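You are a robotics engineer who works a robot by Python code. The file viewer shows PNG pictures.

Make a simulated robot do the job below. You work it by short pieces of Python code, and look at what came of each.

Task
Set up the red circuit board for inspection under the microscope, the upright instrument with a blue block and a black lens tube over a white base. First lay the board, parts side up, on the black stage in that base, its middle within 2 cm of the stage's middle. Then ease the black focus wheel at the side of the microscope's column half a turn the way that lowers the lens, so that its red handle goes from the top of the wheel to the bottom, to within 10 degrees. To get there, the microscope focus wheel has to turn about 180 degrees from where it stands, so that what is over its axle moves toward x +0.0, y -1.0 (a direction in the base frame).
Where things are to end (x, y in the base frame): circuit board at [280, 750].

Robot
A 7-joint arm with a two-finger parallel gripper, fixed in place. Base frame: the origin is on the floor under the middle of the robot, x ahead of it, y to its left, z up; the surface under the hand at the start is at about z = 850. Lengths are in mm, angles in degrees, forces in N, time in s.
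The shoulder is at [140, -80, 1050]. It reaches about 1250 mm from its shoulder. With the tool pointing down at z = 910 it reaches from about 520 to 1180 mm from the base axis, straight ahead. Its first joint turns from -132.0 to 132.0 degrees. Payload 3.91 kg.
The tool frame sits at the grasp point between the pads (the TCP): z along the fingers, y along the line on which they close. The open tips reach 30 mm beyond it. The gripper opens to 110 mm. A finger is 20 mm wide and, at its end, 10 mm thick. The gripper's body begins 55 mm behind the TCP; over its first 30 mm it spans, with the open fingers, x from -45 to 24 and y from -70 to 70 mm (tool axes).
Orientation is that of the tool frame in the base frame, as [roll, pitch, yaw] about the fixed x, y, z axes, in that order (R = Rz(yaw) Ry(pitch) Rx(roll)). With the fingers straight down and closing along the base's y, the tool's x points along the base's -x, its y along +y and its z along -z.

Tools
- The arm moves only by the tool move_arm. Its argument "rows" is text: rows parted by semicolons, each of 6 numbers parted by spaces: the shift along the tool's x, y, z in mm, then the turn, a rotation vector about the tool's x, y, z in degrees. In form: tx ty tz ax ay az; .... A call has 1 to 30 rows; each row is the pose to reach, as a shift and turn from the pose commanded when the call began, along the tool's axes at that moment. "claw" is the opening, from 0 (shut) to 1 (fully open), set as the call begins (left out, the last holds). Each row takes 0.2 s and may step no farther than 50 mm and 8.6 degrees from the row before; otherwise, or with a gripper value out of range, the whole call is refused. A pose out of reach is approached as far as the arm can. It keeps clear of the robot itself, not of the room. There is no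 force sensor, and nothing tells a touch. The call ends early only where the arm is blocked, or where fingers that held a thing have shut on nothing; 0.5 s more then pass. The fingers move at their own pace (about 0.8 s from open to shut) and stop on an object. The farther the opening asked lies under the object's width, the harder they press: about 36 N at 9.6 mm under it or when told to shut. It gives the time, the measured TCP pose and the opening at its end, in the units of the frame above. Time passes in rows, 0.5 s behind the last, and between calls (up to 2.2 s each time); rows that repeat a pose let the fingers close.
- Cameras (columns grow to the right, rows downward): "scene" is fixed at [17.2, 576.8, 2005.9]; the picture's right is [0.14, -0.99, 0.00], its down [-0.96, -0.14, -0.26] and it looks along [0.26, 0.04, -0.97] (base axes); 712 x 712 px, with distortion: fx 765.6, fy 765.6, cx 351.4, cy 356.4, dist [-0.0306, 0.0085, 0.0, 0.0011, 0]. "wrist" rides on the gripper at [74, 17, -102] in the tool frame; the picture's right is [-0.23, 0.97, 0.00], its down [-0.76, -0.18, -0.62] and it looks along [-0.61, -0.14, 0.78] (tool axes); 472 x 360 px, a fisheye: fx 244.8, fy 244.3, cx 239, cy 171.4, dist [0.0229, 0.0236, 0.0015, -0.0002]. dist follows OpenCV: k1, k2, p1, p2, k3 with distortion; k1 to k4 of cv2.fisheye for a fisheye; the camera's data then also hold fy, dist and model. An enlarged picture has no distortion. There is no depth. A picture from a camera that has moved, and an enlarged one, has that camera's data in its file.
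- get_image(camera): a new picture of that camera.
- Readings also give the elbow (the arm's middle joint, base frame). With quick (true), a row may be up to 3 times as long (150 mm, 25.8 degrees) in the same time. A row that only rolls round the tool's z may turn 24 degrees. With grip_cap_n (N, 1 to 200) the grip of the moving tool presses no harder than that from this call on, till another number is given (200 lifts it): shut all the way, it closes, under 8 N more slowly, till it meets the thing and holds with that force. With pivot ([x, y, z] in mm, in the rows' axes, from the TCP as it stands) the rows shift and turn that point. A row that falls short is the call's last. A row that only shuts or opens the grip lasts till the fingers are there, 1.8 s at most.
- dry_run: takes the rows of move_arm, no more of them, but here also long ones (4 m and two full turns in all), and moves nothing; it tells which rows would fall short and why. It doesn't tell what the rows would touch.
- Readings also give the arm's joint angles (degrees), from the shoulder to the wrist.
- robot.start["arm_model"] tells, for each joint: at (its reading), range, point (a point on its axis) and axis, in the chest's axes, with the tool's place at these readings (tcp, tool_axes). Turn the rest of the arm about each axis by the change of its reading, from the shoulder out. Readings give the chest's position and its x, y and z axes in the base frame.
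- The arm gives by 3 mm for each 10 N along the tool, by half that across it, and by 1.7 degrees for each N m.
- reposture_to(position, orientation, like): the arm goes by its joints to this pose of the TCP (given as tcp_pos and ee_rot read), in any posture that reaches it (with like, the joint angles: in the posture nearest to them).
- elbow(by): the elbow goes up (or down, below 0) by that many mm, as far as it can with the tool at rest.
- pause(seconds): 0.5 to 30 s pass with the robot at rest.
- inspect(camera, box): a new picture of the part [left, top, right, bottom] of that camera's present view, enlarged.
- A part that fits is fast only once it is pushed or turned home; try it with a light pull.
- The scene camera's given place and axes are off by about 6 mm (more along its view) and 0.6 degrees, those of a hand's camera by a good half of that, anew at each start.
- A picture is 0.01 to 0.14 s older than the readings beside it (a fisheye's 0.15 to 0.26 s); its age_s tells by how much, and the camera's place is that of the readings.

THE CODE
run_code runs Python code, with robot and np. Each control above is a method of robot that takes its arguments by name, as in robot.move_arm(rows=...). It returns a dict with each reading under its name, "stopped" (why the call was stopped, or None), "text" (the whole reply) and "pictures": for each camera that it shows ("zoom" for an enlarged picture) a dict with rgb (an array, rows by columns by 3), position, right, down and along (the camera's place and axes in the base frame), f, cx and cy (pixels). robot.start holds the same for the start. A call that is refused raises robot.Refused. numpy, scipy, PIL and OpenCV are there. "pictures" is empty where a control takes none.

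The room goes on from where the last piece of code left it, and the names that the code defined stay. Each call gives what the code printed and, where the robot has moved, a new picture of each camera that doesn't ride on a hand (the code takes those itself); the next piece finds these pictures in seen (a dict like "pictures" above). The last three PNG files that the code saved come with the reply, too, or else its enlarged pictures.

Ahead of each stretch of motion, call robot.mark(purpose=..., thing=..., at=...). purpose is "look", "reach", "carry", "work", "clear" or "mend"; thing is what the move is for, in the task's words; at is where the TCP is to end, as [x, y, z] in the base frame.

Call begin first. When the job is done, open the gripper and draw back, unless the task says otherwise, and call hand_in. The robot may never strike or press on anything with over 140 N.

Request:
begin()

```text
The code runs in /workdir/runs/start0.
clock: 0.0
tcp_pos: [-87.7, 588.8, 1424.0]
ee_rot: [-179.9, 0.0, 180.0]
opening: 110.0
joint angles: [-101.5, 18.5, 10.6, 67.5, -3.4, 94.2, 111.3]
elbow: [89.5, 127.1, 1547.4]
chest position: [139.4, -0.1, 1048.9]
chest axes: [[1.0, 0.0, 0.0], [0.0, 1.0, 0.0], [0.0, 0.0, 1.0]]
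at 0 s; pictures: scene
```

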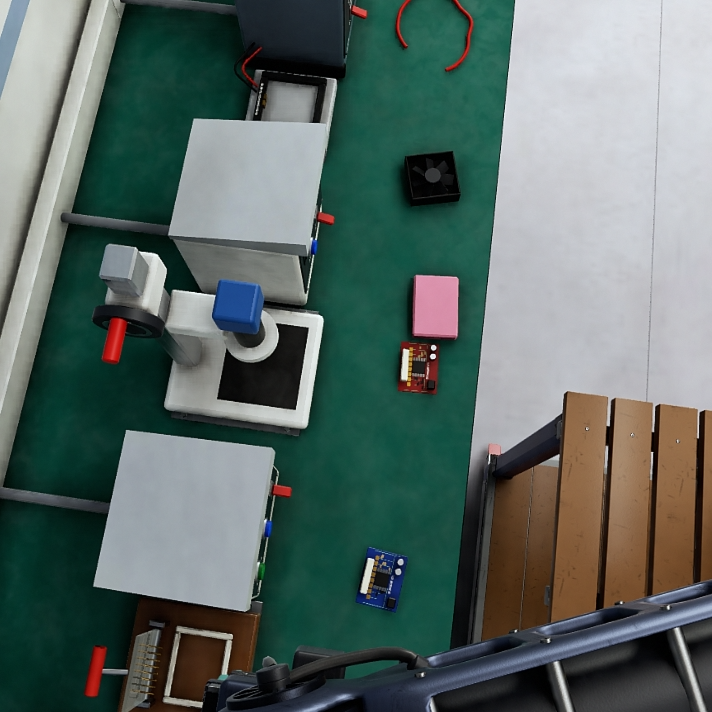

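```python
import json
from PIL import Image
print({k:(v if k!='pictures' else None) for k,v in robot.start.items()})
p=robot.start['pictures']['scene']
print({k:v for k,v in p.items() if k!='rgb'})
z1=robot.inspect(camera='scene',box=[80,220,340,480])
z2=robot.inspect(camera='scene',box=[360,300,480,420])
w=robot.get_image(camera='wrist')
Image.fromarray(z1['pictures']['zoom']['rgb']).save('z1.png')
Image.fromarray(z2['pictures']['zoom']['rgb']).save('z2.png')
Image.fromarray(w['pictures']['wrist']['rgb']).save('w.png')
for r in (z1,z2,w):
    for n,p in r['pictures'].items(): print(n,{k:v for k,v in p.items() if k!='rgb'}, p['rgb'].shape)
```

```text
{'stopped': None, 'text': 'clock: 0.0\ntcp_pos: [-87.7, 588.8, 1424.0]\nee_rot: [-179.9, 0.0, 180.0]\nopening: 110.0\njoint angles: [-101.5, 18.5, 10.6, 67.5, -3.4, 94.2, 111.3]\nelbow: [89.5, 127.1, 1547.4]\nchest position: [139.4, -0.1, 1048.9]\nchest axes: [[1.0, 0.0, 0.0], [0.0, 1.0, 0.0], [0.0, 0.0, 1.0]]', 'clock': 0.0, 'tcp_pos': [-87.7, 588.8, 1424.0], 'ee_rot': [-179.9, 0.0, 180.0], 'opening': 110.0, 'joint angles': [-101.5, 18.5, 10.6, 67.5, -3.4, 94.2, 111.3], 'elbow': [89.5, 127.1, 1547.4], 'chest position': [139.4, -0.1, 1048.9], 'chest axes': [[1.0, 0.0, 0.0], [0.0, 1.0, 0.0], [0.0, 0.0, 1.0]], 'pictures': None, 'arm_model': {'at': [-101.49, 18.54, 10.59, 67.54, -3.36, 94.21, 111.29], 'range': [[-129.0, 129.0], [-84.0, 118.0], [-147.0, 147.0], [2.0, 147.0], [-164.0, 164.0], [-115.0, 115.0], [-172.0, 172.0]], 'point': [[0.0, -80.0, -169.8], [0.0, -80.0, 0.2], [-10.3, -29.5, 154.0], [-50.6, 127.5, 499.0], [-104.8, 273.8, 555.1], [-227.7, 589.3, 580.0], [-227.7, 589.3, 510.0]], 'axis': [[0.0, 0.0, -1.0], [-0.9799, -0.1992, 0.0], [-0.0633, 0.3115, 0.9481], [-0.9286, -0.3665, 0.0584], [-0.3622, 0.9292, 0.0735], [-0.9317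, -0.3631, 0.0], [0.0, 0.0, -1.0]], 'slides': [False, False, False, False, False, False, False], 'tcp': [-227.7, 589.3, 375.0], 'tool_axes': [[-1.0, -0.0001, 0.0], [-0.0001, 1.0, 0.0], [0.0, 0.0, -1.0]]}}
{'position': array([  17.2,  576.8, 2005.9]), 'right': array([ 0.1447, -0.9895,  0.    ]), 'down': array([-0.9558, -0.1397, -0.2587]), 'along': array([ 0.256 ,  0.0374, -0.9659]), 'f': 765.6, 'cx': 351.4, 'cy': 356.4, 'fy': 765.6, 'dist': array([-0.0306,  0.0085,  0.    ,  0.0011,  0.    ]), 'model': 'radial', 'age_s': 0.039}
zoom {'position': array([  17.2,  576.8, 2005.9]), 'right': array([ 0.1447, -0.9895,  0.    ]), 'down': array([-0.9558, -0.1397, -0.2587]), 'along': array([ 0.256 ,  0.0374, -0.9659]), 'f': 2083.6, 'cx': 743.0, 'cy': 373.5, 'age_s': 0.039} (712, 712, 3)
zoom {'position': array([  17.2,  576.8, 2005.9]), 'right': array([ 0.1447, -0.9895,  0.    ]), 'down': array([-0.9558, -0.1397, -0.2587]), 'along': array([ 0.256 ,  0.0374, -0.9659]), 'f': 4540.7, 'cx': -51.1, 'cy': 334.6, 'age_s': 0.039} (712, 712, 3)
wrist {'position': array([-161.9,  607.1, 1526.5]), 'right': array([ 0.2277,  0.9738, -0.0028]), 'down': array([ 0.7624, -0.1765,  0.6225]), 'along': array([ 0.6056, -0.1438, -0.7827]), 'f': 244.8, 'cx': 239.0, 'cy': 171.4, 'fy': 244.3, 'dist': array([ 0.0229,  0.0236,  0.0015, -0.0002]), 'model': 'fisheye', 'age_s': 0.197} (360, 472, 3)
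at 0 s; pictures: z1.png, z2.png, w.png
```

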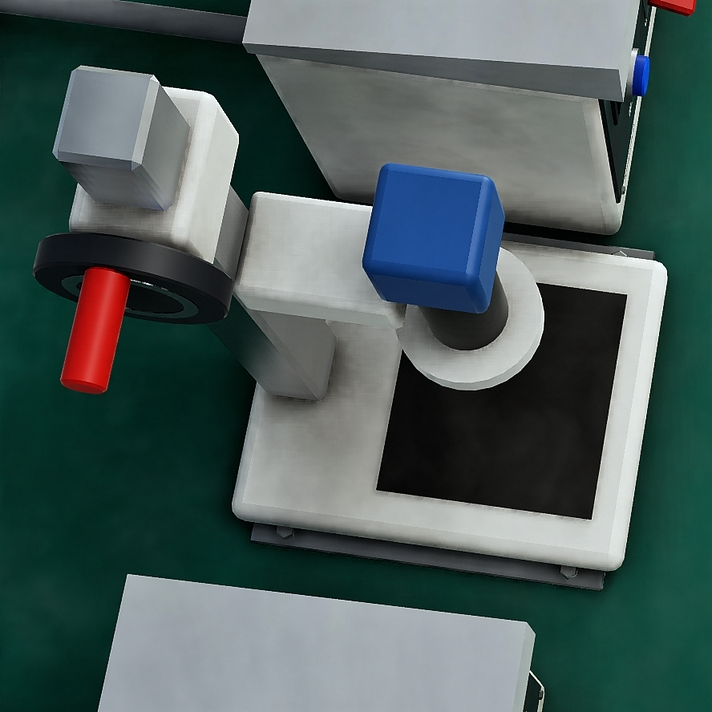

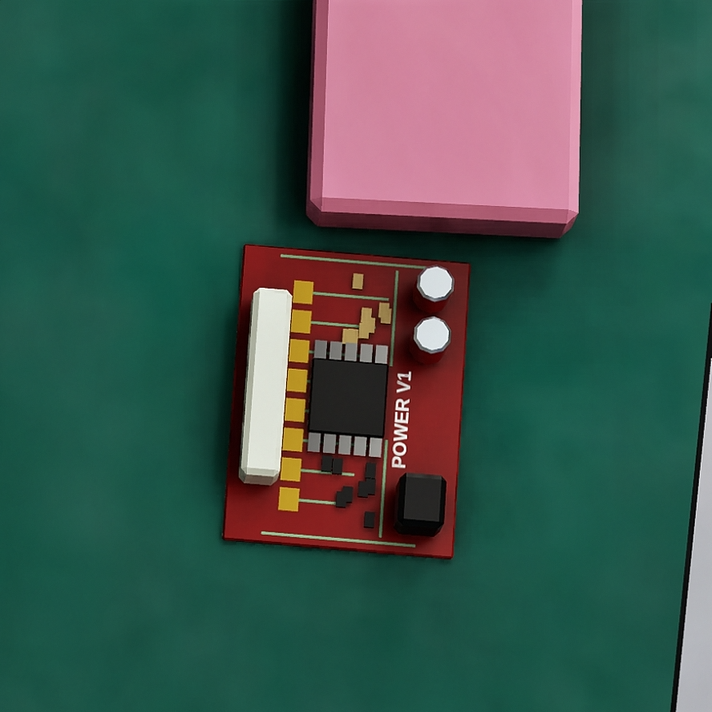

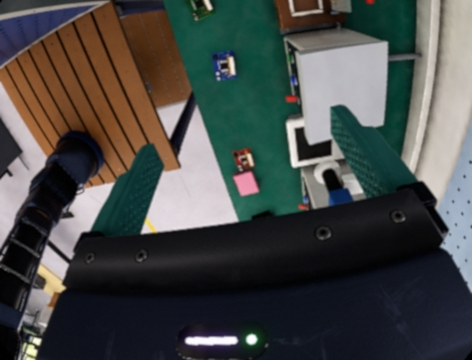

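```python
import cv2
from scipy.spatial.transform import Rotation as Rot
np.set_printoptions(precision=1,suppress=True,linewidth=150)
def ray(p,u,v):
    m=p.get('model'); fy=p.get('fy',p['f'])
    K=np.array([[p['f'],0,p['cx']],[0,fy,p['cy']],[0,0,1.]])
    pt=np.array([[[u,v]]],float)
    if m=='fisheye': x,y=cv2.fisheye.undistortPoints(pt,K,np.array(p['dist'],float))[0,0]
    elif m=='radial': x,y=cv2.undistortPoints(pt,K,np.array(p['dist'],float))[0,0]
    else: x,y=(u-p['cx'])/p['f'],(v-p['cy'])/fy
    d=x*np.array(p['right'])+y*np.array(p['down'])+np.array(p['along'])
    return np.array(p['position'],float),d/np.linalg.norm(d)
def onz(p,u,v,z,ax=2):
    o,d=ray(p,u,v); return o+d*(z-o[ax])/d[ax]
def proj(p,P):
    P=np.atleast_2d(np.array(P,float))-p['position']
    c=np.stack([P@p['right'],P@p['down'],P@p['along']],1)
    m=p.get('model'); fy=p.get('fy',p['f'])
    K=np.array([[p['f'],0,p['cx']],[0,fy,p['cy']],[0,0,1.]])
    if m=='fisheye': return cv2.fisheye.projectPoints(c[None],np.zeros(3),np.zeros(3),K,np.array(p['dist'],float))[0].reshape(-1,2)
    return cv2.projectPoints(c,np.zeros(3),np.zeros(3),K,np.array(p['dist'],float) if m=='radial' else None)[0].reshape(-1,2)
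def tri(*obs):
    A=np.zeros((3,3));b=np.zeros(3);rs=[]
    for p,u,v in obs:
        o,d=ray(p,u,v);M=np.eye(3)-np.outer(d,d);A+=M;b+=M@o;rs.append((o,M))
    X=np.linalg.solve(A,b)
    return X,[round(float(np.linalg.norm(M@(X-o))),1) for o,M in rs]
S0=robot.start['pictures']['scene'];Z1=z1['pictures']['zoom'];Z2=z2['pictures']['zoom'];W0=w['pictures']['wrist']
for uv in [(245,244),(470,263),(452,556),(222,540)]: print('board',onz(Z2,*uv,852))
for uv in [(308,222),(570,237)]: print('pink',onz(Z2,*uv,852))
for z in (870,890):
  for uv in [(627,295),(591,519),(376,490)]: print('stage',onz(Z1,*uv,z))
for uv in [(250,541),(603,589),(655,253)]: print('foot',onz(Z1,*uv,852))
wz=robot.inspect(camera='wrist',box=[270,100,390,220]);WZ=wz['pictures']['zoom']
wz2=robot.inspect(camera='wrist',box=[205,130,285,210]);WZ2=wz2['pictures']['zoom']
Image.fromarray(WZ['rgb']).save('a.png');Image.fromarray(WZ2['rgb']).save('b.png')
z3=robot.inspect(camera='scene',box=[75,240,205,370]);Z3=z3['pictures']['zoom']
Image.fromarray(Z3['rgb']).save('c.png')
print({k:v for k,v in WZ.items() if k!='rgb'})
```

```text
board [358.9 547.6 852. ]
board [362.3 488.1 852. ]
board [283.  483.6 852. ]
board [278.6 543.2 852. ]
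pink [367.3 531.8 852. ]
pink [373.3 462.7 852. ]
stage [354.5 692.9 870. ]
stage [223.5 692.  870. ]
stage [222.4 813.  870. ]
stage [348.6 690.9 890. ]
stage [219.9 690.  890. ]
stage [218.8 808.9 890. ]
foot [186.7 881.2 852. ]
foot [188.6 680.8 852. ]
foot [387.5 682.7 852. ]
{'position': array([-161.9,  607.1, 1526.5]), 'right': array([ 0.2,  1. , -0. ]), 'down': array([ 0.8, -0.2,  0.6]), 'along': array([ 0.6, -0.1, -0.8]), 'f': 797.6, 'cx': -101.6, 'cy': 280.6, 'age_s': 0.197}
at 0 s; pictures: a.png, b.png, c.png
```

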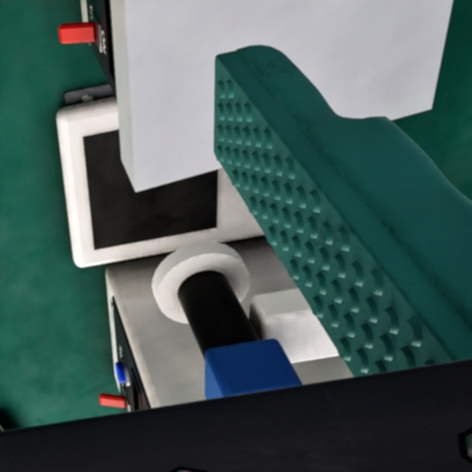

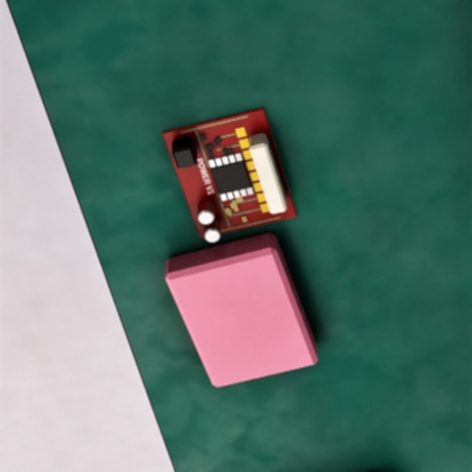

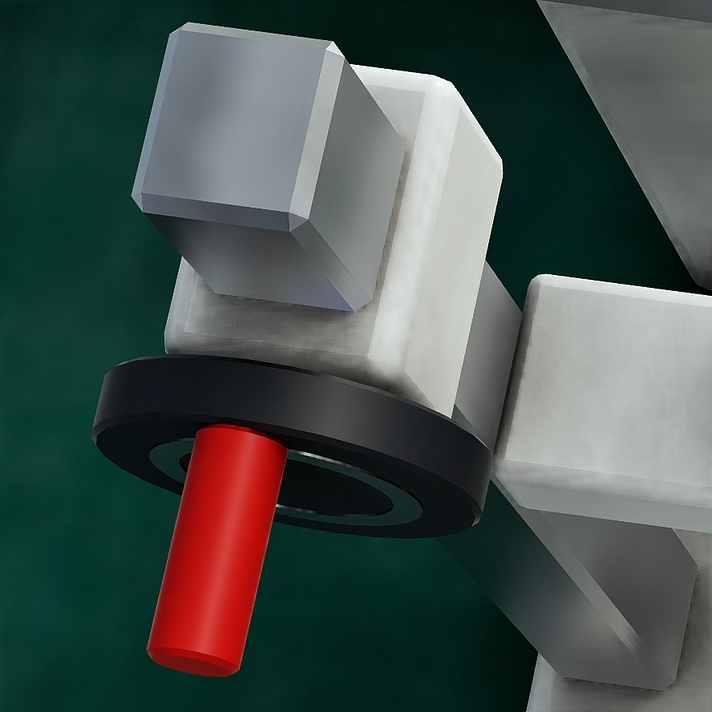

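```python
print(tri((Z2,452,556),(WZ2,163,131)))
print(tri((Z2,222,540),(WZ2,263,107)))
print(tri((Z2,245,244),(WZ2,296,216)))
print('caps',tri((Z2,435,283),(WZ2,212,236)),tri((Z2,432,334),(WZ2,206,217)))
print('pink top',tri((Z2,324,196),(WZ2,273,250)))
print('stage',tri((Z1,591,519),(WZ,84,136)))
print(tri((Z1,627,295),(WZ,94,249)))
print('ring',tri((Z1,471,313),(WZ,202,289)))
print('blue',tri((Z1,475,283),(WZ,208,398)))
print('blue low',tri((Z1,487,311),(WZ,206,351)))
print('box',tri((Z1,529,623),(WZ,135,190)))
print('bluebtn',tri((Z1,643,75),(WZ,119,374)))
```

```text
(array([286.8, 480. , 833.5]), [2.1, 2.1])
(array([281.9, 540.9, 836. ]), [1.9, 1.9])
(array([362.7, 545.1, 838.1]), [2.2, 2.2])
caps (array([354.6, 494.4, 853.5]), [2.4, 2.4]) (array([341.3, 493.5, 851.3]), [2.2, 2.2])
pink top (array([375. , 527.1, 851.4]), [1.5, 1.5])
stage (array([225.4, 692.8, 859.4]), [0.3, 0.3])
(array([356.8, 692.3, 862.6]), [1.4, 1.4])
ring (array([ 287.5,  751.2, 1027.8]), [0.3, 0.3])
blue (array([ 264.8,  722.7, 1160.3]), [5.3, 5.3])
blue low (array([ 264.5,  728.1, 1117.9]), [0.1, 0.1])
box (array([ 132.5,  689.1, 1097.8]), [0.9, 0.9])
bluebtn (array([457.9, 694.7, 945.4]), [1.8, 1.8])
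at 0 s; pictures: none, as the robot has not moved
```

```python
def zoom(cam,box,name=None):
    p=robot.inspect(camera=cam,box=box)['pictures']['zoom']
    if name: Image.fromarray(p['rgb']).save(name)
    return p
F1=zoom('wrist',[70,130,190,250],'a.png')
F2=zoom('wrist',[315,90,435,210],'b.png')
Z4=zoom('scene',[388,338,448,398],'c.png')
```

```text
at 0 s; pictures: a.png, b.png, c.png
```

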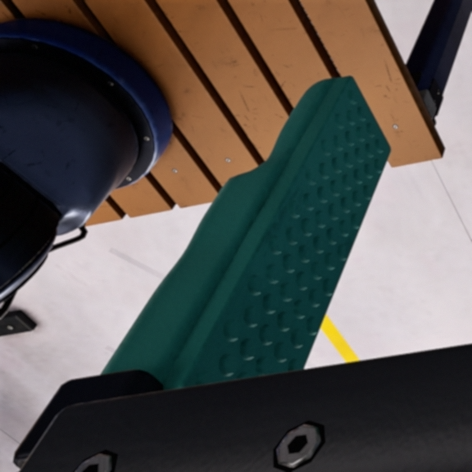

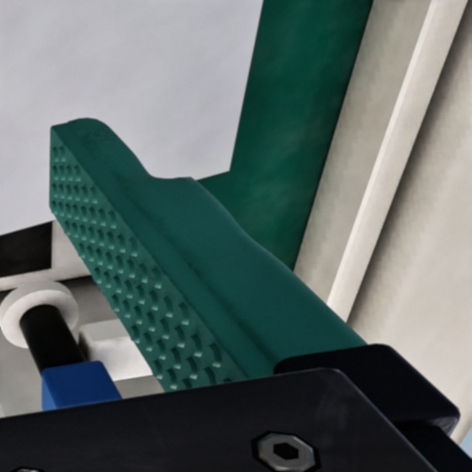

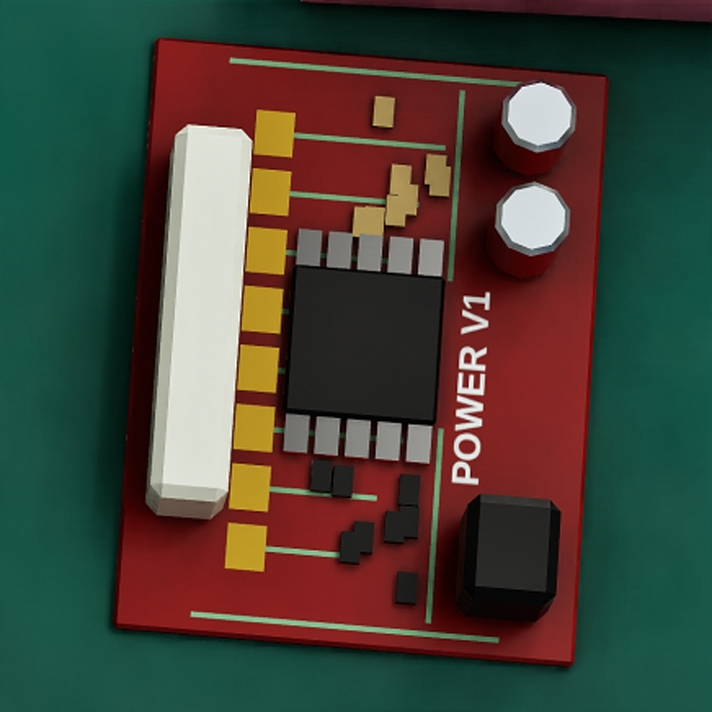

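```python
for uv in [(562,679),(668,691),(697,565)]: print('colbase',onz(Z3,*uv,875))
for z in (1230,1250,1270,1290):
    print(z,[onz(Z3,*uv,z) for uv in [(144,212),(296,232),(345,56)]])
for y in (860,865,870,875):
    print(y,'wheel c',onz(Z3,286,476,y,1),'handle tip',onz(Z3,194,662,y,1),'root',onz(Z3,241,440,y,1))
# finger corners vs. nominal
def Rof(r): return Rot.from_euler('xyz',r['ee_rot'],degrees=True).as_matrix()
R0=Rof(robot.start);P0=np.array(robot.start['tcp_pos'])
for p,pts in ((F1,[(10,-55,30),(-10,-55,30)]),(F2,[(10,55,30),(-10,55,30)])):
    print(proj(p,[P0+R0@np.array(q) for q in pts]))
Z5=zoom('scene',[180,562,480,712],'a.png')
Z6=zoom('scene',[70,410,310,650],'b.png')
W3=zoom('wrist',[265,10,405,150],'c.png')
```

```text
colbase [266.2 881.9 875. ]
colbase [267.1 851.7 875. ]
colbase [304.4 850.8 875. ]
1230 [array([ 270.1,  887.9, 1230. ]), array([ 270.3,  857. , 1230. ]), array([ 308.5,  855.5, 1230. ])]
1250 [array([ 263.5,  879.8, 1250. ]), array([ 263.8,  849.8, 1250. ]), array([ 301. ,  848.3, 1250. ])]
1270 [array([ 257. ,  871.8, 1270. ]), array([ 257.2,  842.6, 1270. ]), array([ 293.5,  841.1, 1270. ])]
1290 [array([ 250.5,  863.8, 1290. ]), array([ 250.7,  835.3, 1290. ]), array([ 286.,  834., 1290.])]
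860 wheel c [ 229.5  860.  1195.1] handle tip [ 182.7  860.  1222.1] root [ 227.7  860.  1225. ]
865 wheel c [ 233.3  865.  1180.8] handle tip [ 185.6  865.  1208.3] root [ 231.4  865.  1211.2]
870 wheel c [ 237.   870.  1166.5] handle tip [ 188.6  870.  1194.4] root [ 235.1  870.  1197.4]
875 wheel c [ 240.8  875.  1152.2] handle tip [ 191.5  875.  1180.6] root [ 238.8  875.  1183.6]
[[348.8  65.3]
 [389.4 141.2]]
[[ 31.6 120.2]
 [ 31.9 203.1]]
at 0 s; pictures: a.png, b.png, c.png
```

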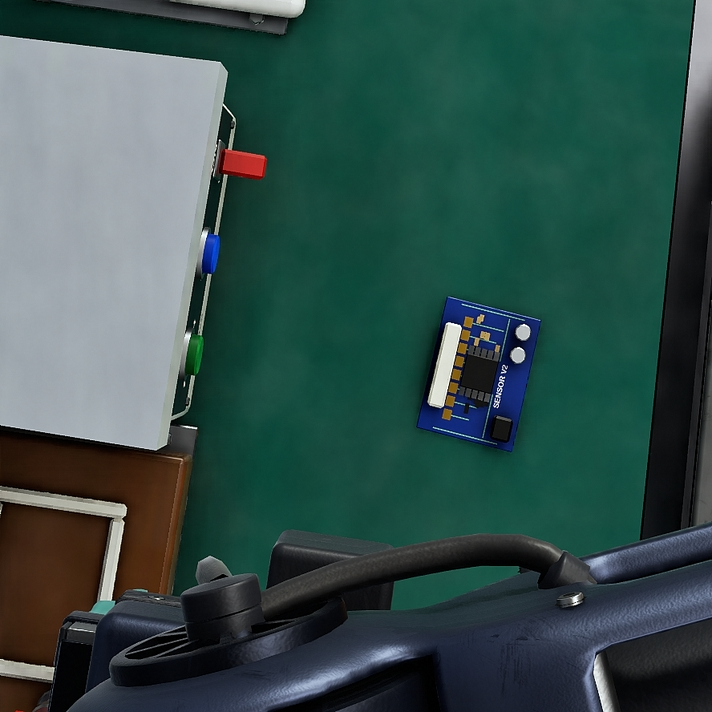

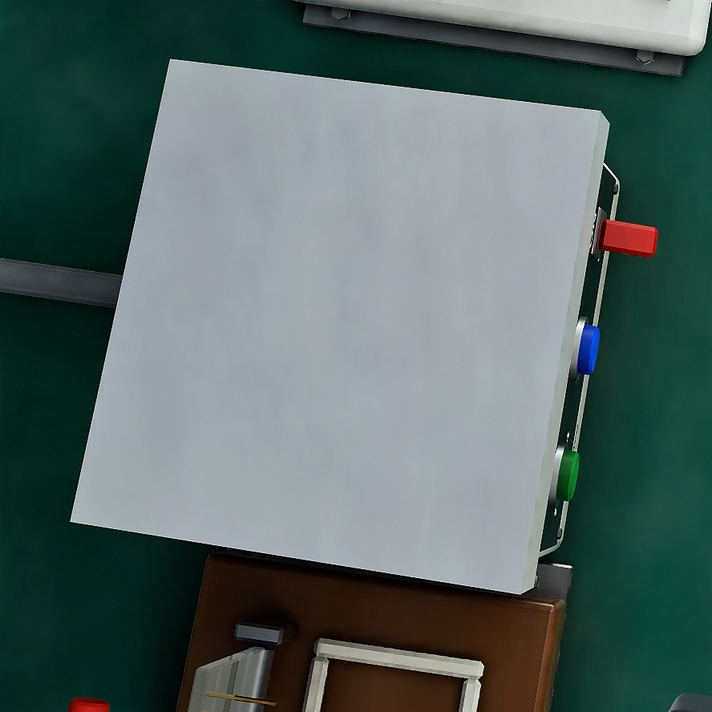

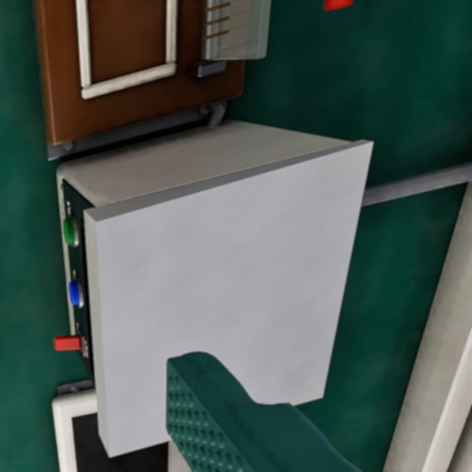

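```python
for a,b in [((70,522),(373,141)),((521,594),(97,222)),((600,111),(112,457)),((169,59),(324,398))]:
    print(tri((Z6,*a),(W3,*b)))
from scipy.spatial.transform import Slerp
AM=robot.start['arm_model'];CH=np.array(robot.start['chest position'])
def fk(q):
    R=np.eye(3);t=np.zeros(3);pts=[]
    for i in range(7):
        p=np.array(AM['point'][i]);a=np.array(AM['axis'][i]);a/=np.linalg.norm(a)
        pts.append(R@p+t+CH)
        Ri=Rot.from_rotvec(a*np.radians(q[i]-AM['at'][i])).as_matrix()
        t=t+R@(p-Ri@p);R=R@Ri
    return R@np.array(AM['tcp'])+t+CH,R@np.array(AM['tool_axes']).T,np.array(pts)
def Rz(d): return Rot.from_euler('z',d,degrees=True).as_matrix()
def Rtilt(a,yaw):
    a=np.radians(a)
    return Rz(yaw)@np.array([[-np.cos(a),0,-np.sin(a)],[0,1,0],[np.sin(a),0,-np.cos(a)]]).T
cmdP=P0.copy();cmdR=Rtilt(0,0)
def rows_of(poses,P=None,R=None):
    P=cmdP if P is None else P;R=cmdR if R is None else R
    return '; '.join(' '.join('%.2f'%x for x in np.r_[R.T@(p-P),Rot.from_matrix(R.T@r).as_rotvec(degrees=True)]) for p,r in poses)
def steps(poses):
    ps=[(cmdP,cmdR)]+list(poses)
    return max(np.linalg.norm(a[0]-b[0]) for a,b in zip(ps,ps[1:])),max(np.degrees(Rot.from_matrix(a[1].T@b[1]).magnitude()) for a,b in zip(ps,ps[1:]))
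def ease(n): 
    t=np.arange(1,n+1)/n; return t*t*(3-2*t)
def line(P,R,n):
    sl=Slerp([0,1],Rot.from_matrix([cmdR,R]))
    return [(cmdP+(np.array(P)-cmdP)*s,sl(min(s,1)).as_matrix()) for s in ease(n)]
log=[]
def go(poses,**kw):
    global cmdP,cmdR,last
    last=robot.move_arm(rows=rows_of(poses),**kw)
    cmdP,cmdR=np.array(poses[-1][0],float),poses[-1][1]
    log.append((cmdP,cmdR,last))
    print(last['text']);print('stopped',last['stopped'],'cmd',cmdP,'err',np.array(last['tcp_pos'])-cmdP,'rot err',Rot.from_matrix(Rof(last)@cmdR.T).as_rotvec(degrees=True).round(2).tolist())
    return last
TILT=40
Rg=Rtilt(TILT,3.3);Rp=Rtilt(TILT,90)
corner=np.array([10,0,30.])
Pg=np.array([320.7,515.6,850])-Rg@corner;Pp=np.array([284,750,875])-Rp@corner
pre=Pg+np.array([-45,0,90])
print(Pg,Pp)
print(robot.dry_run(rows=rows_of([(pre,Rg),(Pg,Rg),(Pg+[0,0,60],Rg),(Pp+[0,-100,30],Rp),(Pp,Rp)]))['text'])
```

```text
(array([ -57.4,  874.1, 1073.5]), [1.6, 1.6])
(array([ -55.8,  689.6, 1095.6]), [1.8, 1.8])
(array([ 132.1,  690.4, 1101.1]), [1.4, 1.4])
(array([ 130.5,  874.9, 1075.8]), [0.8, 0.8])
[309.1 514.9 879.4] [284.  738.4 904.4]
every row is in reach
at 0 s; pictures: scene
```

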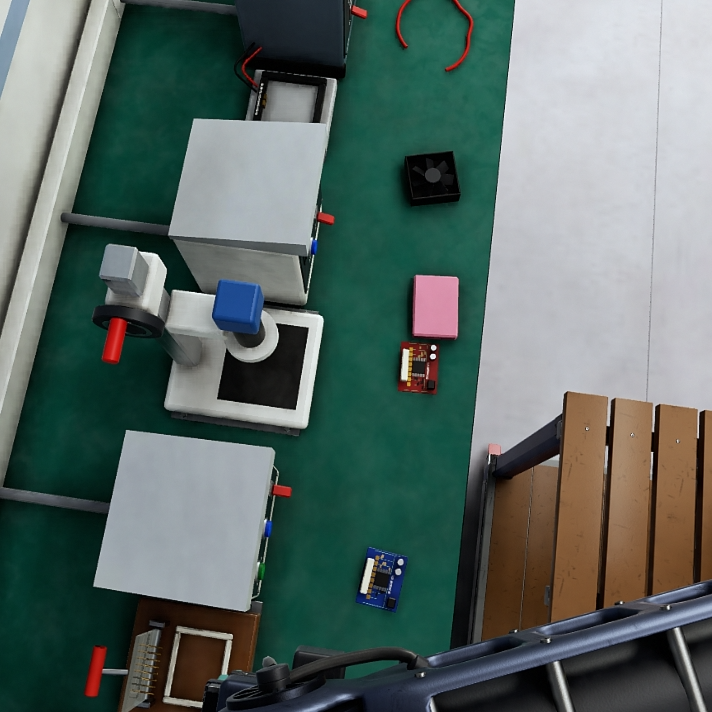

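```python
robot.mark(purpose='reach',thing='red circuit board',at=Pg.tolist())
pre=Pg+np.array([-45,-2.6,70])
ps=line(pre,Rg,21);print(steps(ps))
go(ps,claw=0.78)
W1=robot.get_image(camera='wrist')['pictures']['wrist']
Image.fromarray(W1['rgb']).resize((944,720),Image.LANCZOS).save('a.png')
c=proj(W1,[320.7,515.6,850])[0];print(c)
W1z=zoom('wrist',[int(c[0]-60),max(0,int(c[1]-60)),int(c[0]+60),max(0,int(c[1]-60))+120],'b.png')
```

```text
(np.float64(42.51699574391972), np.float64(2.86428609095235))
clock: 4.7
tcp_pos: [264.0, 512.7, 949.5]
ee_rot: [179.8, 40.0, -177.0]
opening: 85.7
joint angles: [-97.7, 27.4, -8.3, 121.5, -56.4, 45.1, 133.4]
elbow: [108.0, 206.3, 1510.4]
joints allow a turn about the tool's z of: [60.0, -310.0]
chest position: [139.4, -0.1, 1048.9]
chest axes: [[1.0, 0.0, 0.0], [0.0, 1.0, 0.0], [0.0, 0.0, 1.0]]
stopped None cmd [264.1 512.3 949.4] err [-0.1  0.4  0.1] rot err [0.15, 0.01, -0.17]
[234.1  68.1]
at 5 s; pictures: scene, a.png, b.png
```

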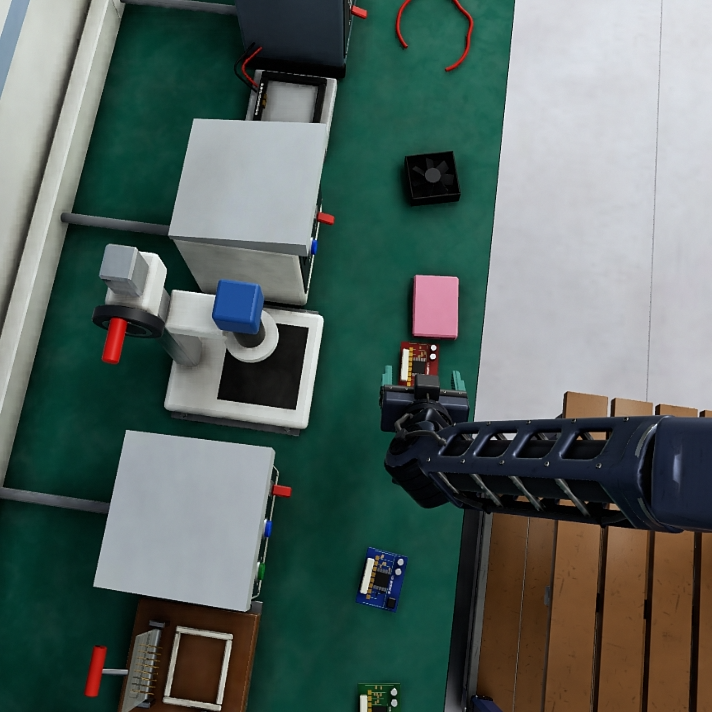

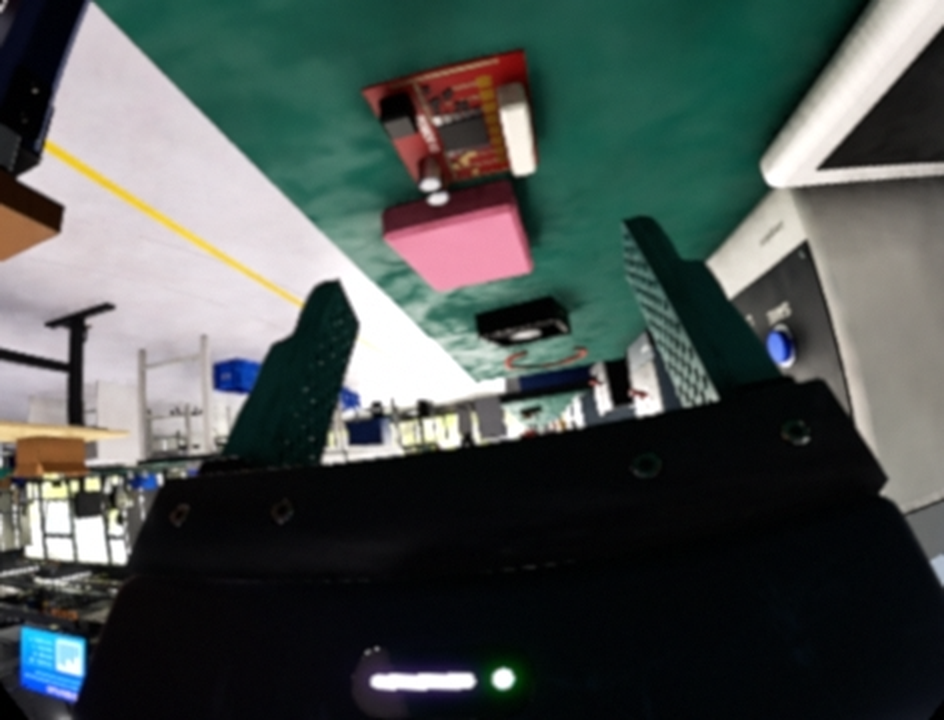

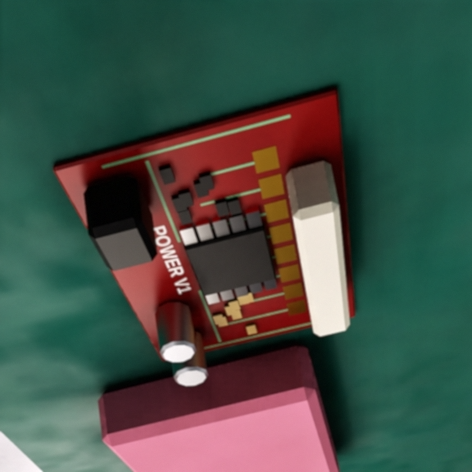

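```python
r1=last
Z7=zoom('scene',[370,335,490,455],'a.png')
W1f=zoom('wrist',[145,45,345,245],'b.png')
W1s=zoom('wrist',[312,30,472,190],'c.png')
R1=Rof(r1);P1=np.array(r1['tcp_pos'])
for p in (Z7,W1f):
    print(proj(p,[P1+R1@np.array(q) for q in [(10,-42.85,30),(-10,-42.85,30),(10,42.85,30),(-10,42.85,30)]]))
print(tri((Z4,572,661),(W1z,54,167)),tri((Z4,116,624),(W1z,336,91)),tri((Z4,158,39),(W1z,353,314)))
```

```text
[[472.4 316.9]
 [482.7 244.1]
 [123.7 285.8]
 [131.3 212.9]]
[[ 76.8 224.3]
 [101.4 277. ]
 [365.1 162.5]
 [368.5 224.3]]
(array([284.8, 481.1, 841.9]), [1.7, 1.7]) (array([281.3, 543.1, 842.4]), [0.6, 0.6]) (array([360.4, 547.2, 846.1]), [0.3, 0.3])
at 5 s; pictures: a.png, b.png, c.png
```

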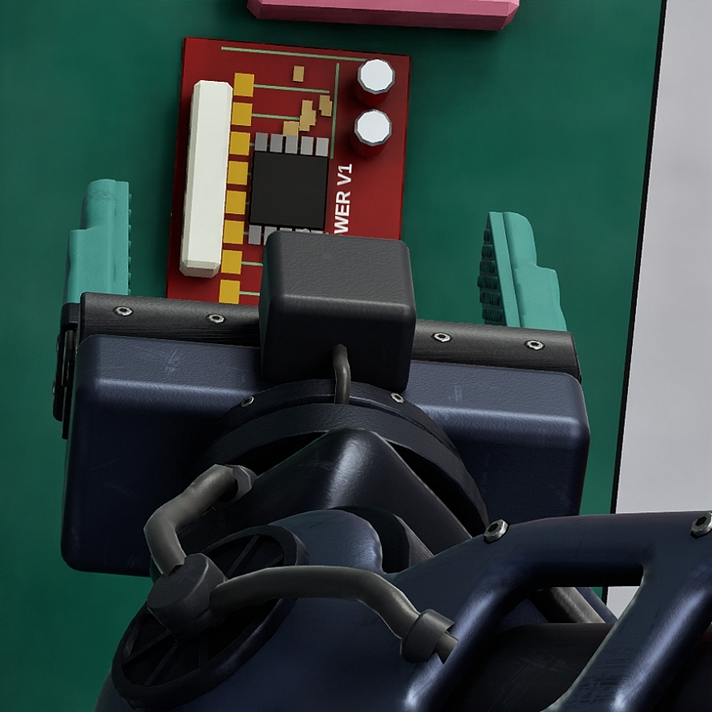

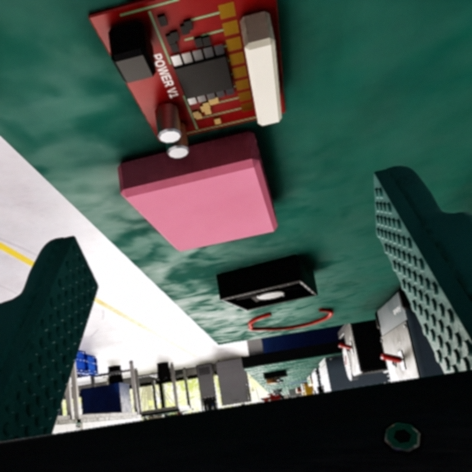

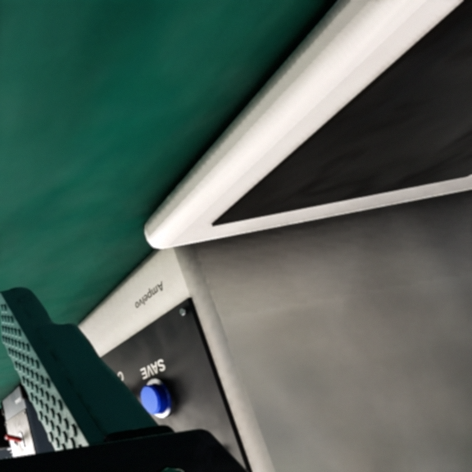

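```python
from scipy.optimize import least_squares
for p in (W0,WZ,WZ2,F1,F2,W3): p['T']=(P0,R0)
for p in (W1,W1z,W1f,W1s): p['T']=(P1,R1)
def cor(p,c=None):
    c=CAL if c is None else c
    q=dict(p)
    if 'T' in p:
        R=p['T'][1];dR=Rot.from_rotvec(R@c[9:12],degrees=True).as_matrix();q['position']=p['position']+R@c[6:9]
    else:
        dR=Rot.from_rotvec(c[3:6],degrees=True).as_matrix();q['position']=p['position']+c[0:3]
    for k in ('right','down','along'): q[k]=dR@p[k]
    return q
known=[(F1,P0+R0@[10,-55,30],352,76),(F1,P0+R0@[-10,-55,30],391,151),(F2,P0+R0@[10,55,30],50,127),(F2,P0+R0@[-10,55,30],49,208),
(W1f,P1+R1@[10,-42.85,30],75,236),(W1f,P1+R1@[-10,-42.85,30],98,286),(W1f,P1+R1@[10,42.85,30],374,172),(W1f,P1+R1@[-10,42.85,30],375,232),
(Z7,P1+R1@[-10,-42.85,30],488,211),(Z7,P1+R1@[-10,42.85,30],129,181)]
obs={'b1':[(Z4,572,661),(W1z,54,167),(WZ2,163,131)],'b2':[(Z4,116,624),(W1z,336,91),(WZ2,263,108)],'b3':[(Z4,158,39),(W1z,353,314),(WZ2,296,216)],
'l1':[(Z4,498,640),(W1z,103,166)],'l2':[(Z4,191,614),(W1z,290,116)],
'cap1':[(Z4,539,115),(W1z,190,376),(WZ2,212,236)],'cap2':[(Z4,533,216),(W1z,177,351),(WZ2,206,217)],
's1':[(Z1,591,519),(WZ,84,136)],'s2':[(Z1,627,295),(WZ,94,249),(W1s,212,225)],
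'k1':[(Z6,70,522),(W3,373,141)],'k2':[(Z6,521,594),(W3,97,222)],'k3':[(Z6,600,111),(W3,112,457)],'k4':[(Z6,169,59),(W3,324,398)]}
def rerr(p,X,u,v,c):
    o,d=ray(cor(p,c),u,v);e=X-o;return e-d*(e@d),np.linalg.norm(e)
def ba(level=[('b1','b2'),('b1','b3'),('b1','l1'),('b1','l2'),('s1','s2')],fs=1.0):
    names=list(obs)
    x0=np.r_[np.zeros(12),np.concatenate([tri(*obs[n])[0] for n in names])]
    def f(x):
        c=x[:12];X=dict(zip(names,x[12:].reshape(-1,3)))
        r=[c/np.array([4,4,8,.4,.4,.4,2.5,2.5,2.5,.25,.25,.25])]
        for p,K,u,v in known: r.append(rerr(p,K,u,v,c)[0]/fs)
        for n in names:
            for p,u,v in obs[n]:
                e,D=rerr(p,X[n],u,v,c);r.append(e/((0.3+D*0.0012) if 'T' in p else 0.5))
        r.append([(X[a][2]-X[b][2])/0.2 for a,b in level])
        return np.concatenate(r)
    s=least_squares(f,x0);sd=np.sqrt(np.diag(np.linalg.inv(s.jac.T@s.jac)))
    print('cost',s.cost,'cal',s.x[:12].round(2).tolist())
    X=dict(zip(names,s.x[12:].reshape(-1,3)))
    for n,e in zip(names,sd[12:].reshape(-1,3)): print(n,X[n],e)
    return s.x[:12],X
CAL,X=ba()
zb=X['b1'][2]
cs=np.array([onz(cor(Z4),*uv,zb) for uv in [(158,39),(607,76),(572,661),(116,624)]]);print(cs,cs.mean(0),np.linalg.norm(cs-np.roll(cs,1,0),axis=1))
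d=cs[0]+cs[1]-cs[2]-cs[3];print(np.degrees(np.arctan2(d[1],d[0])))
st=np.array([onz(cor(Z1),*uv,X['s2'][2]) for uv in [(627,295),(591,519),(376,490)]]);print(st,(st[0]+st[2])/2)
```

```text
cost 14.275861308951264 cal [-2.1, 4.32, -3.31, -0.17, 0.21, -0.58, 0.85, -1.45, 4.24, -0.16, -0.15, 0.0]
b1 [274.9 482.2 850.4] [0.9 0.6 0.9]
b2 [272.  541.2 850.4] [0.9 0.5 1. ]
b3 [351.1 545.1 850.4] [1.1 0.5 0.9]
l1 [276.7 492.  850.5] [0.9 0.6 1. ]
l2 [274.8 531.7 850.5] [0.9 0.5 1. ]
cap1 [343.8 495.1 863.6] [1.1 0.5 1.1]
cap2 [330.3 494.4 863.1] [1.1 0.5 1.1]
s1 [216.5 690.2 874.9] [0.9 0.8 1.1]
s2 [346.6 689.5 874.9] [1.  0.7 1.1]
k1 [ -58.6  874.2 1072.6] [1.3 2.2 4.6]
k2 [ -58.8  688.9 1103.7] [1.  1.2 4.2]
k3 [ 126.8  688.8 1106. ] [1.3 0.8 2.8]
k4 [ 127.5  872.5 1078. ] [1.6 1.6 3.4]
[[351.1 545.2 850.4]
 [354.1 485.9 850.4]
 [275.1 482.1 850.4]
 [272.  541.3 850.4]] [313.1 513.6 850.4] [79.2 59.4 79.1 59.3]
2.8097159626132817
[[346.5 689.6 874.9]
 [216.7 690.1 874.9]
 [216.7 810.  874.9]] [281.6 749.8 874.9]
at 5 s; pictures: none, as the robot has not moved
```

```python
Rg=Rtilt(TILT,2.95)
Cg=np.array([312.0,513.2,849.6])
Pg=Cg-Rg@corner
robot.mark(purpose='reach',thing='red circuit board',at=Pg.tolist())
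def bez(ctrl,R,n,rs=None):
    ctrl=[cmdP]+[np.array(c,float) for c in ctrl];sl=Slerp([0,1],Rot.from_matrix([cmdR,R]));out=[]
    for s in ease(n):
        c=ctrl
        while len(c)>1: c=[a*(1-s)+b*s for a,b in zip(c,c[1:])]
        out.append((c[0],sl(float(np.clip(s if rs is None else rs(s),0,1))).as_matrix()))
    return out
ps=bez([Pg+[0,0,25],Pg],Rg,8);print(steps(ps))
go(ps)
def wz_(box,name=None):
    p=zoom('wrist',box,name) if box else robot.get_image(camera='wrist')['pictures']['wrist']
    if not box and name: Image.fromarray(p['rgb']).resize((944,720),Image.LANCZOS).save(name)
    p['T']=(np.array(last['tcp_pos']),Rof(last));return p
W2=wz_([145,45,345,245],'a.png');W2l=wz_([145,110,215,180],'b.png');W2r=wz_([270,80,340,150],'c.png')
```

```text
(np.float64(15.740993263433568), np.float64(0.06425781250000057))
clock: 6.8
tcp_pos: [300.8, 512.8, 880.1]
ee_rot: [179.7, 40.0, -177.0]
opening: 85.7
joint angles: [-96.6, 34.5, -11.2, 121.6, -63.0, 38.3, 140.0]
elbow: [109.6, 264.0, 1471.6]
joints allow a turn about the tool's z of: [80.0, -320.0]
chest position: [139.4, -0.1, 1048.9]
chest axes: [[1.0, 0.0, 0.0], [0.0, 1.0, 0.0], [0.0, 0.0, 1.0]]
stopped None cmd [300.4 512.6 879. ] err [0.4 0.2 1.1] rot err [0.23, 0.01, 0.24]
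at 7 s; pictures: scene, a.png, b.png, c.png
```

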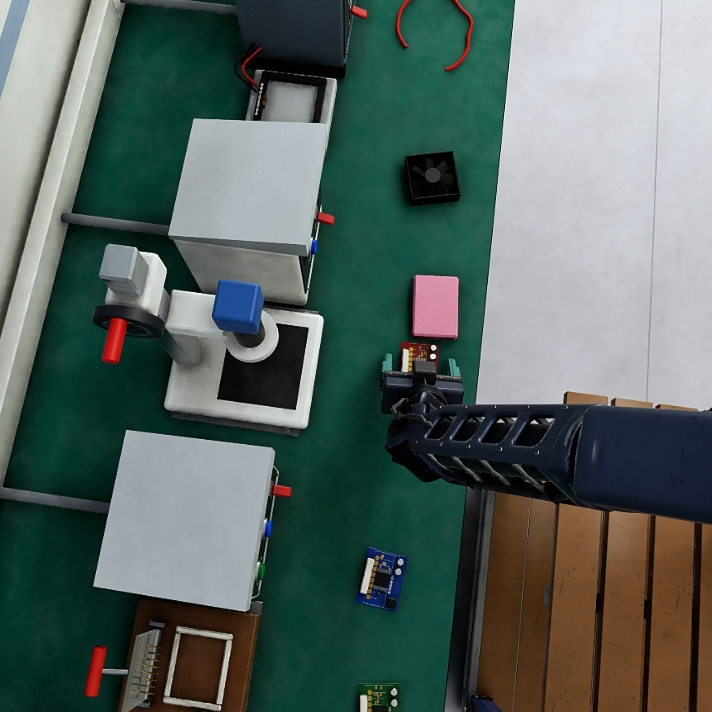

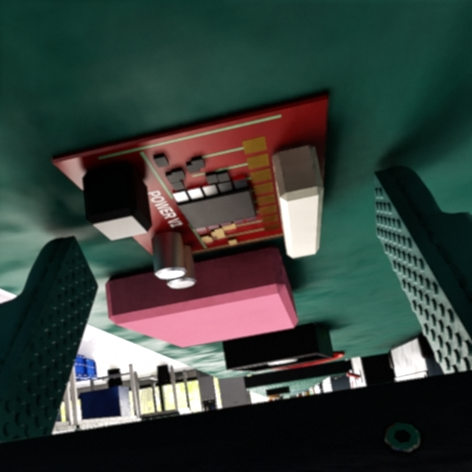

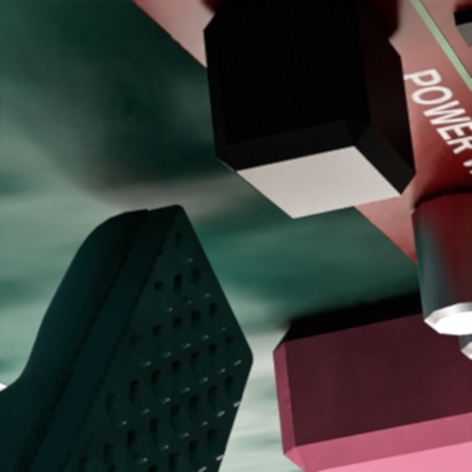

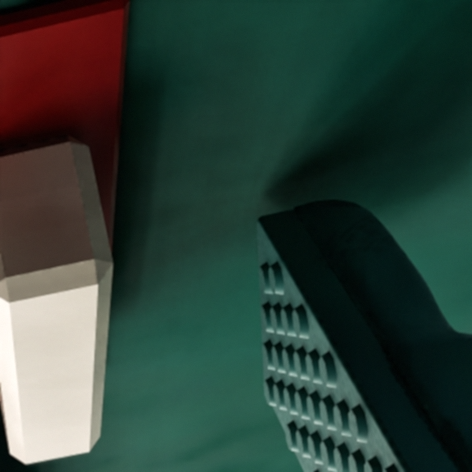

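```python
W2a=wz_([160,80,210,130],'a.png');W2b=wz_([265,55,315,105],'b.png')
obs['b1'].append((W2,52,160));obs['b2'].append((W2,328,97));obs['l1'].append((W2,98,158));obs['l2'].append((W2,281,116))
obs['cap1'].append((W2,181,282));obs['cap2'].append((W2,171,272))
CAL,X=ba()
P2,R2=W2['T']
print(P2+R2@[10,42.85,30],P2+R2@[10,-42.85,30])
print(W2a['f'],W2b['f'],W2r['f'])
# tips in the tool frame, on the planes of the pads
for p,uv,yy in ((W2r,(259,218),42.85),(W2l,(180,205),-42.85),(W2l,(252,358),-42.85)):
    o,d=ray(cor(p),*uv);o=R2.T@(o-P2);d=R2.T@d
    q=o+d*(30-o[2])/d[2];print(q,P2+R2@q)
```

```text
cost 19.08315961525952 cal [-2.64, 3.88, -1.58, -0.11, 0.19, -0.6, 1.19, -1.75, 3.63, -0.34, -0.16, 0.13]
b1 [275.1 482.6 849.5] [0.8 0.5 0.7]
b2 [272.4 541.8 849.5] [0.8 0.5 0.7]
b3 [351.9 545.5 849.5] [1.  0.5 0.7]
l1 [277.2 492.2 849.5] [0.9 0.5 0.7]
l2 [275.4 532.3 849.6] [0.9 0.5 0.7]
cap1 [344.6 495.5 862.4] [0.9 0.5 0.7]
cap2 [331.  494.8 862.1] [0.9 0.5 0.7]
s1 [216.7 690.9 875.4] [0.9 0.7 1.1]
s2 [346.9 690.2 875.4] [1.  0.7 1.1]
k1 [ -58.6  874.6 1075.1] [1.2 2.2 4.4]
k2 [ -59.   689.5 1105. ] [1.  1.1 4.2]
k3 [ 126.8  689.3 1106.7] [1.3 0.8 2.8]
k4 [ 127.5  873.  1079.8] [1.6 1.6 3.3]
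[310.  556.3 850.9] [314.8 470.8 850.5]
1760.8 1760.8 1437.6
[ 9.9 44.2 30. ] [310.  557.7 850.9]
[ 10.1 -42.6  30. ] [314.7 471.  850.5]
[ -9.  -42.8  30. ] [329.3 471.6 862.7]
at 7 s; pictures: a.png, b.png
```

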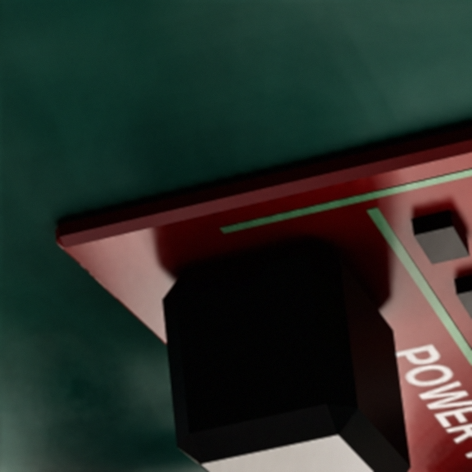

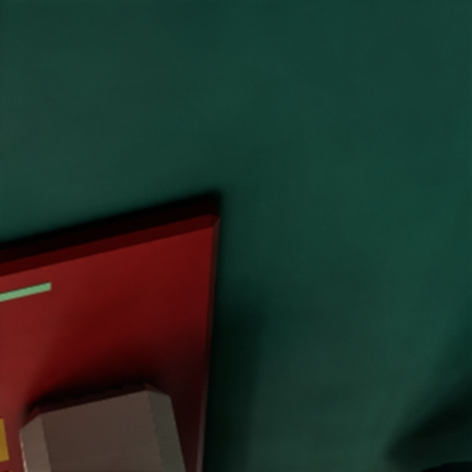

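```python
Pg2=cmdP+[0,0.2,-3.0]
robot.mark(purpose='reach',thing='red circuit board',at=Pg2.tolist())
go(line(Pg2,Rot.from_euler('x',-0.2,degrees=True).as_matrix()@cmdR,2))
W3a=wz_([145,45,345,245],'a.png');W3l=wz_([145,110,215,180],'b.png');W3r=wz_([270,80,340,150],'c.png')
```

```text
clock: 7.3
tcp_pos: [301.4, 514.0, 880.2]
ee_rot: [-179.9, 40.1, -176.7]
opening: 85.7
joint angles: [-96.6, 34.6, -11.2, 121.5, -62.9, 38.4, 139.9]
elbow: [109.6, 262.7, 1467.2]
joints allow a turn about the tool's z of: [80.0, -320.0]
chest position: [139.4, -0.1, 1048.9]
chest axes: [[1.0, 0.0, 0.0], [0.0, 1.0, 0.0], [0.0, 0.0, 1.0]]
stopped None cmd [300.4 512.8 876. ] err [1.  1.2 4.2] rot err [0.13, -0.1, 0.29]
at 7 s; pictures: scene, a.png, b.png, c.png
```

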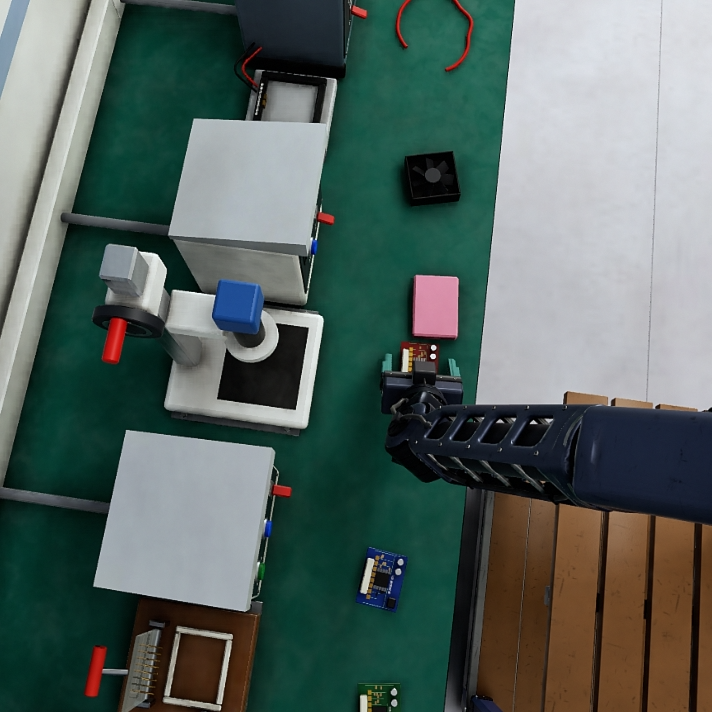

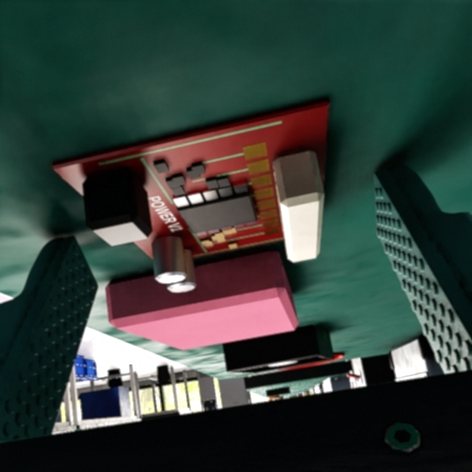

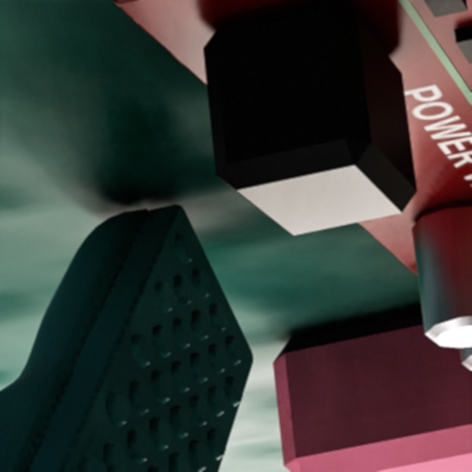

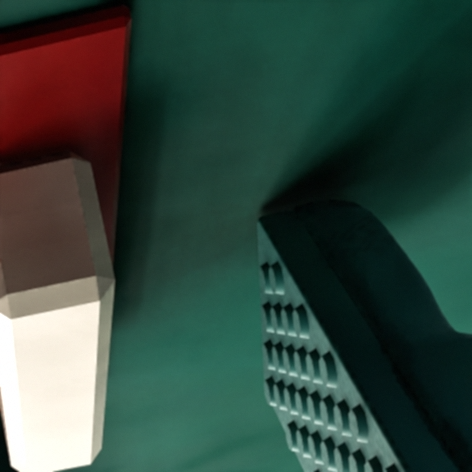

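```python
robot.mark(purpose='reach',thing='red circuit board',at=cmdP.tolist())
go([(cmdP,cmdR)],claw=0,grip_cap_n=25)
W4a=wz_([145,45,345,245],'a.png')
Z8=zoom('scene',[370,310,490,430],'b.png')
```

```text
clock: 8.6
tcp_pos: [299.8, 512.5, 879.0]
ee_rot: [180.0, 39.9, -176.8]
opening: 59.0
joint angles: [-96.5, 34.6, -11.0, 121.4, -62.5, 38.4, 139.6]
elbow: [108.5, 261.8, 1469.3]
joints allow a turn about the tool's z of: [80.0, -320.0]
chest position: [139.3, -0.2, 1048.9]
chest axes: [[1.0, 0.0, 0.0], [0.0, 1.0, 0.0001], [0.0, -0.0001, 1.0]]
stopped None cmd [300.4 512.8 876. ] err [-0.6 -0.3  3. ] rot err [0.19, 0.1, 0.25]
at 9 s; pictures: scene, a.png, b.png
```

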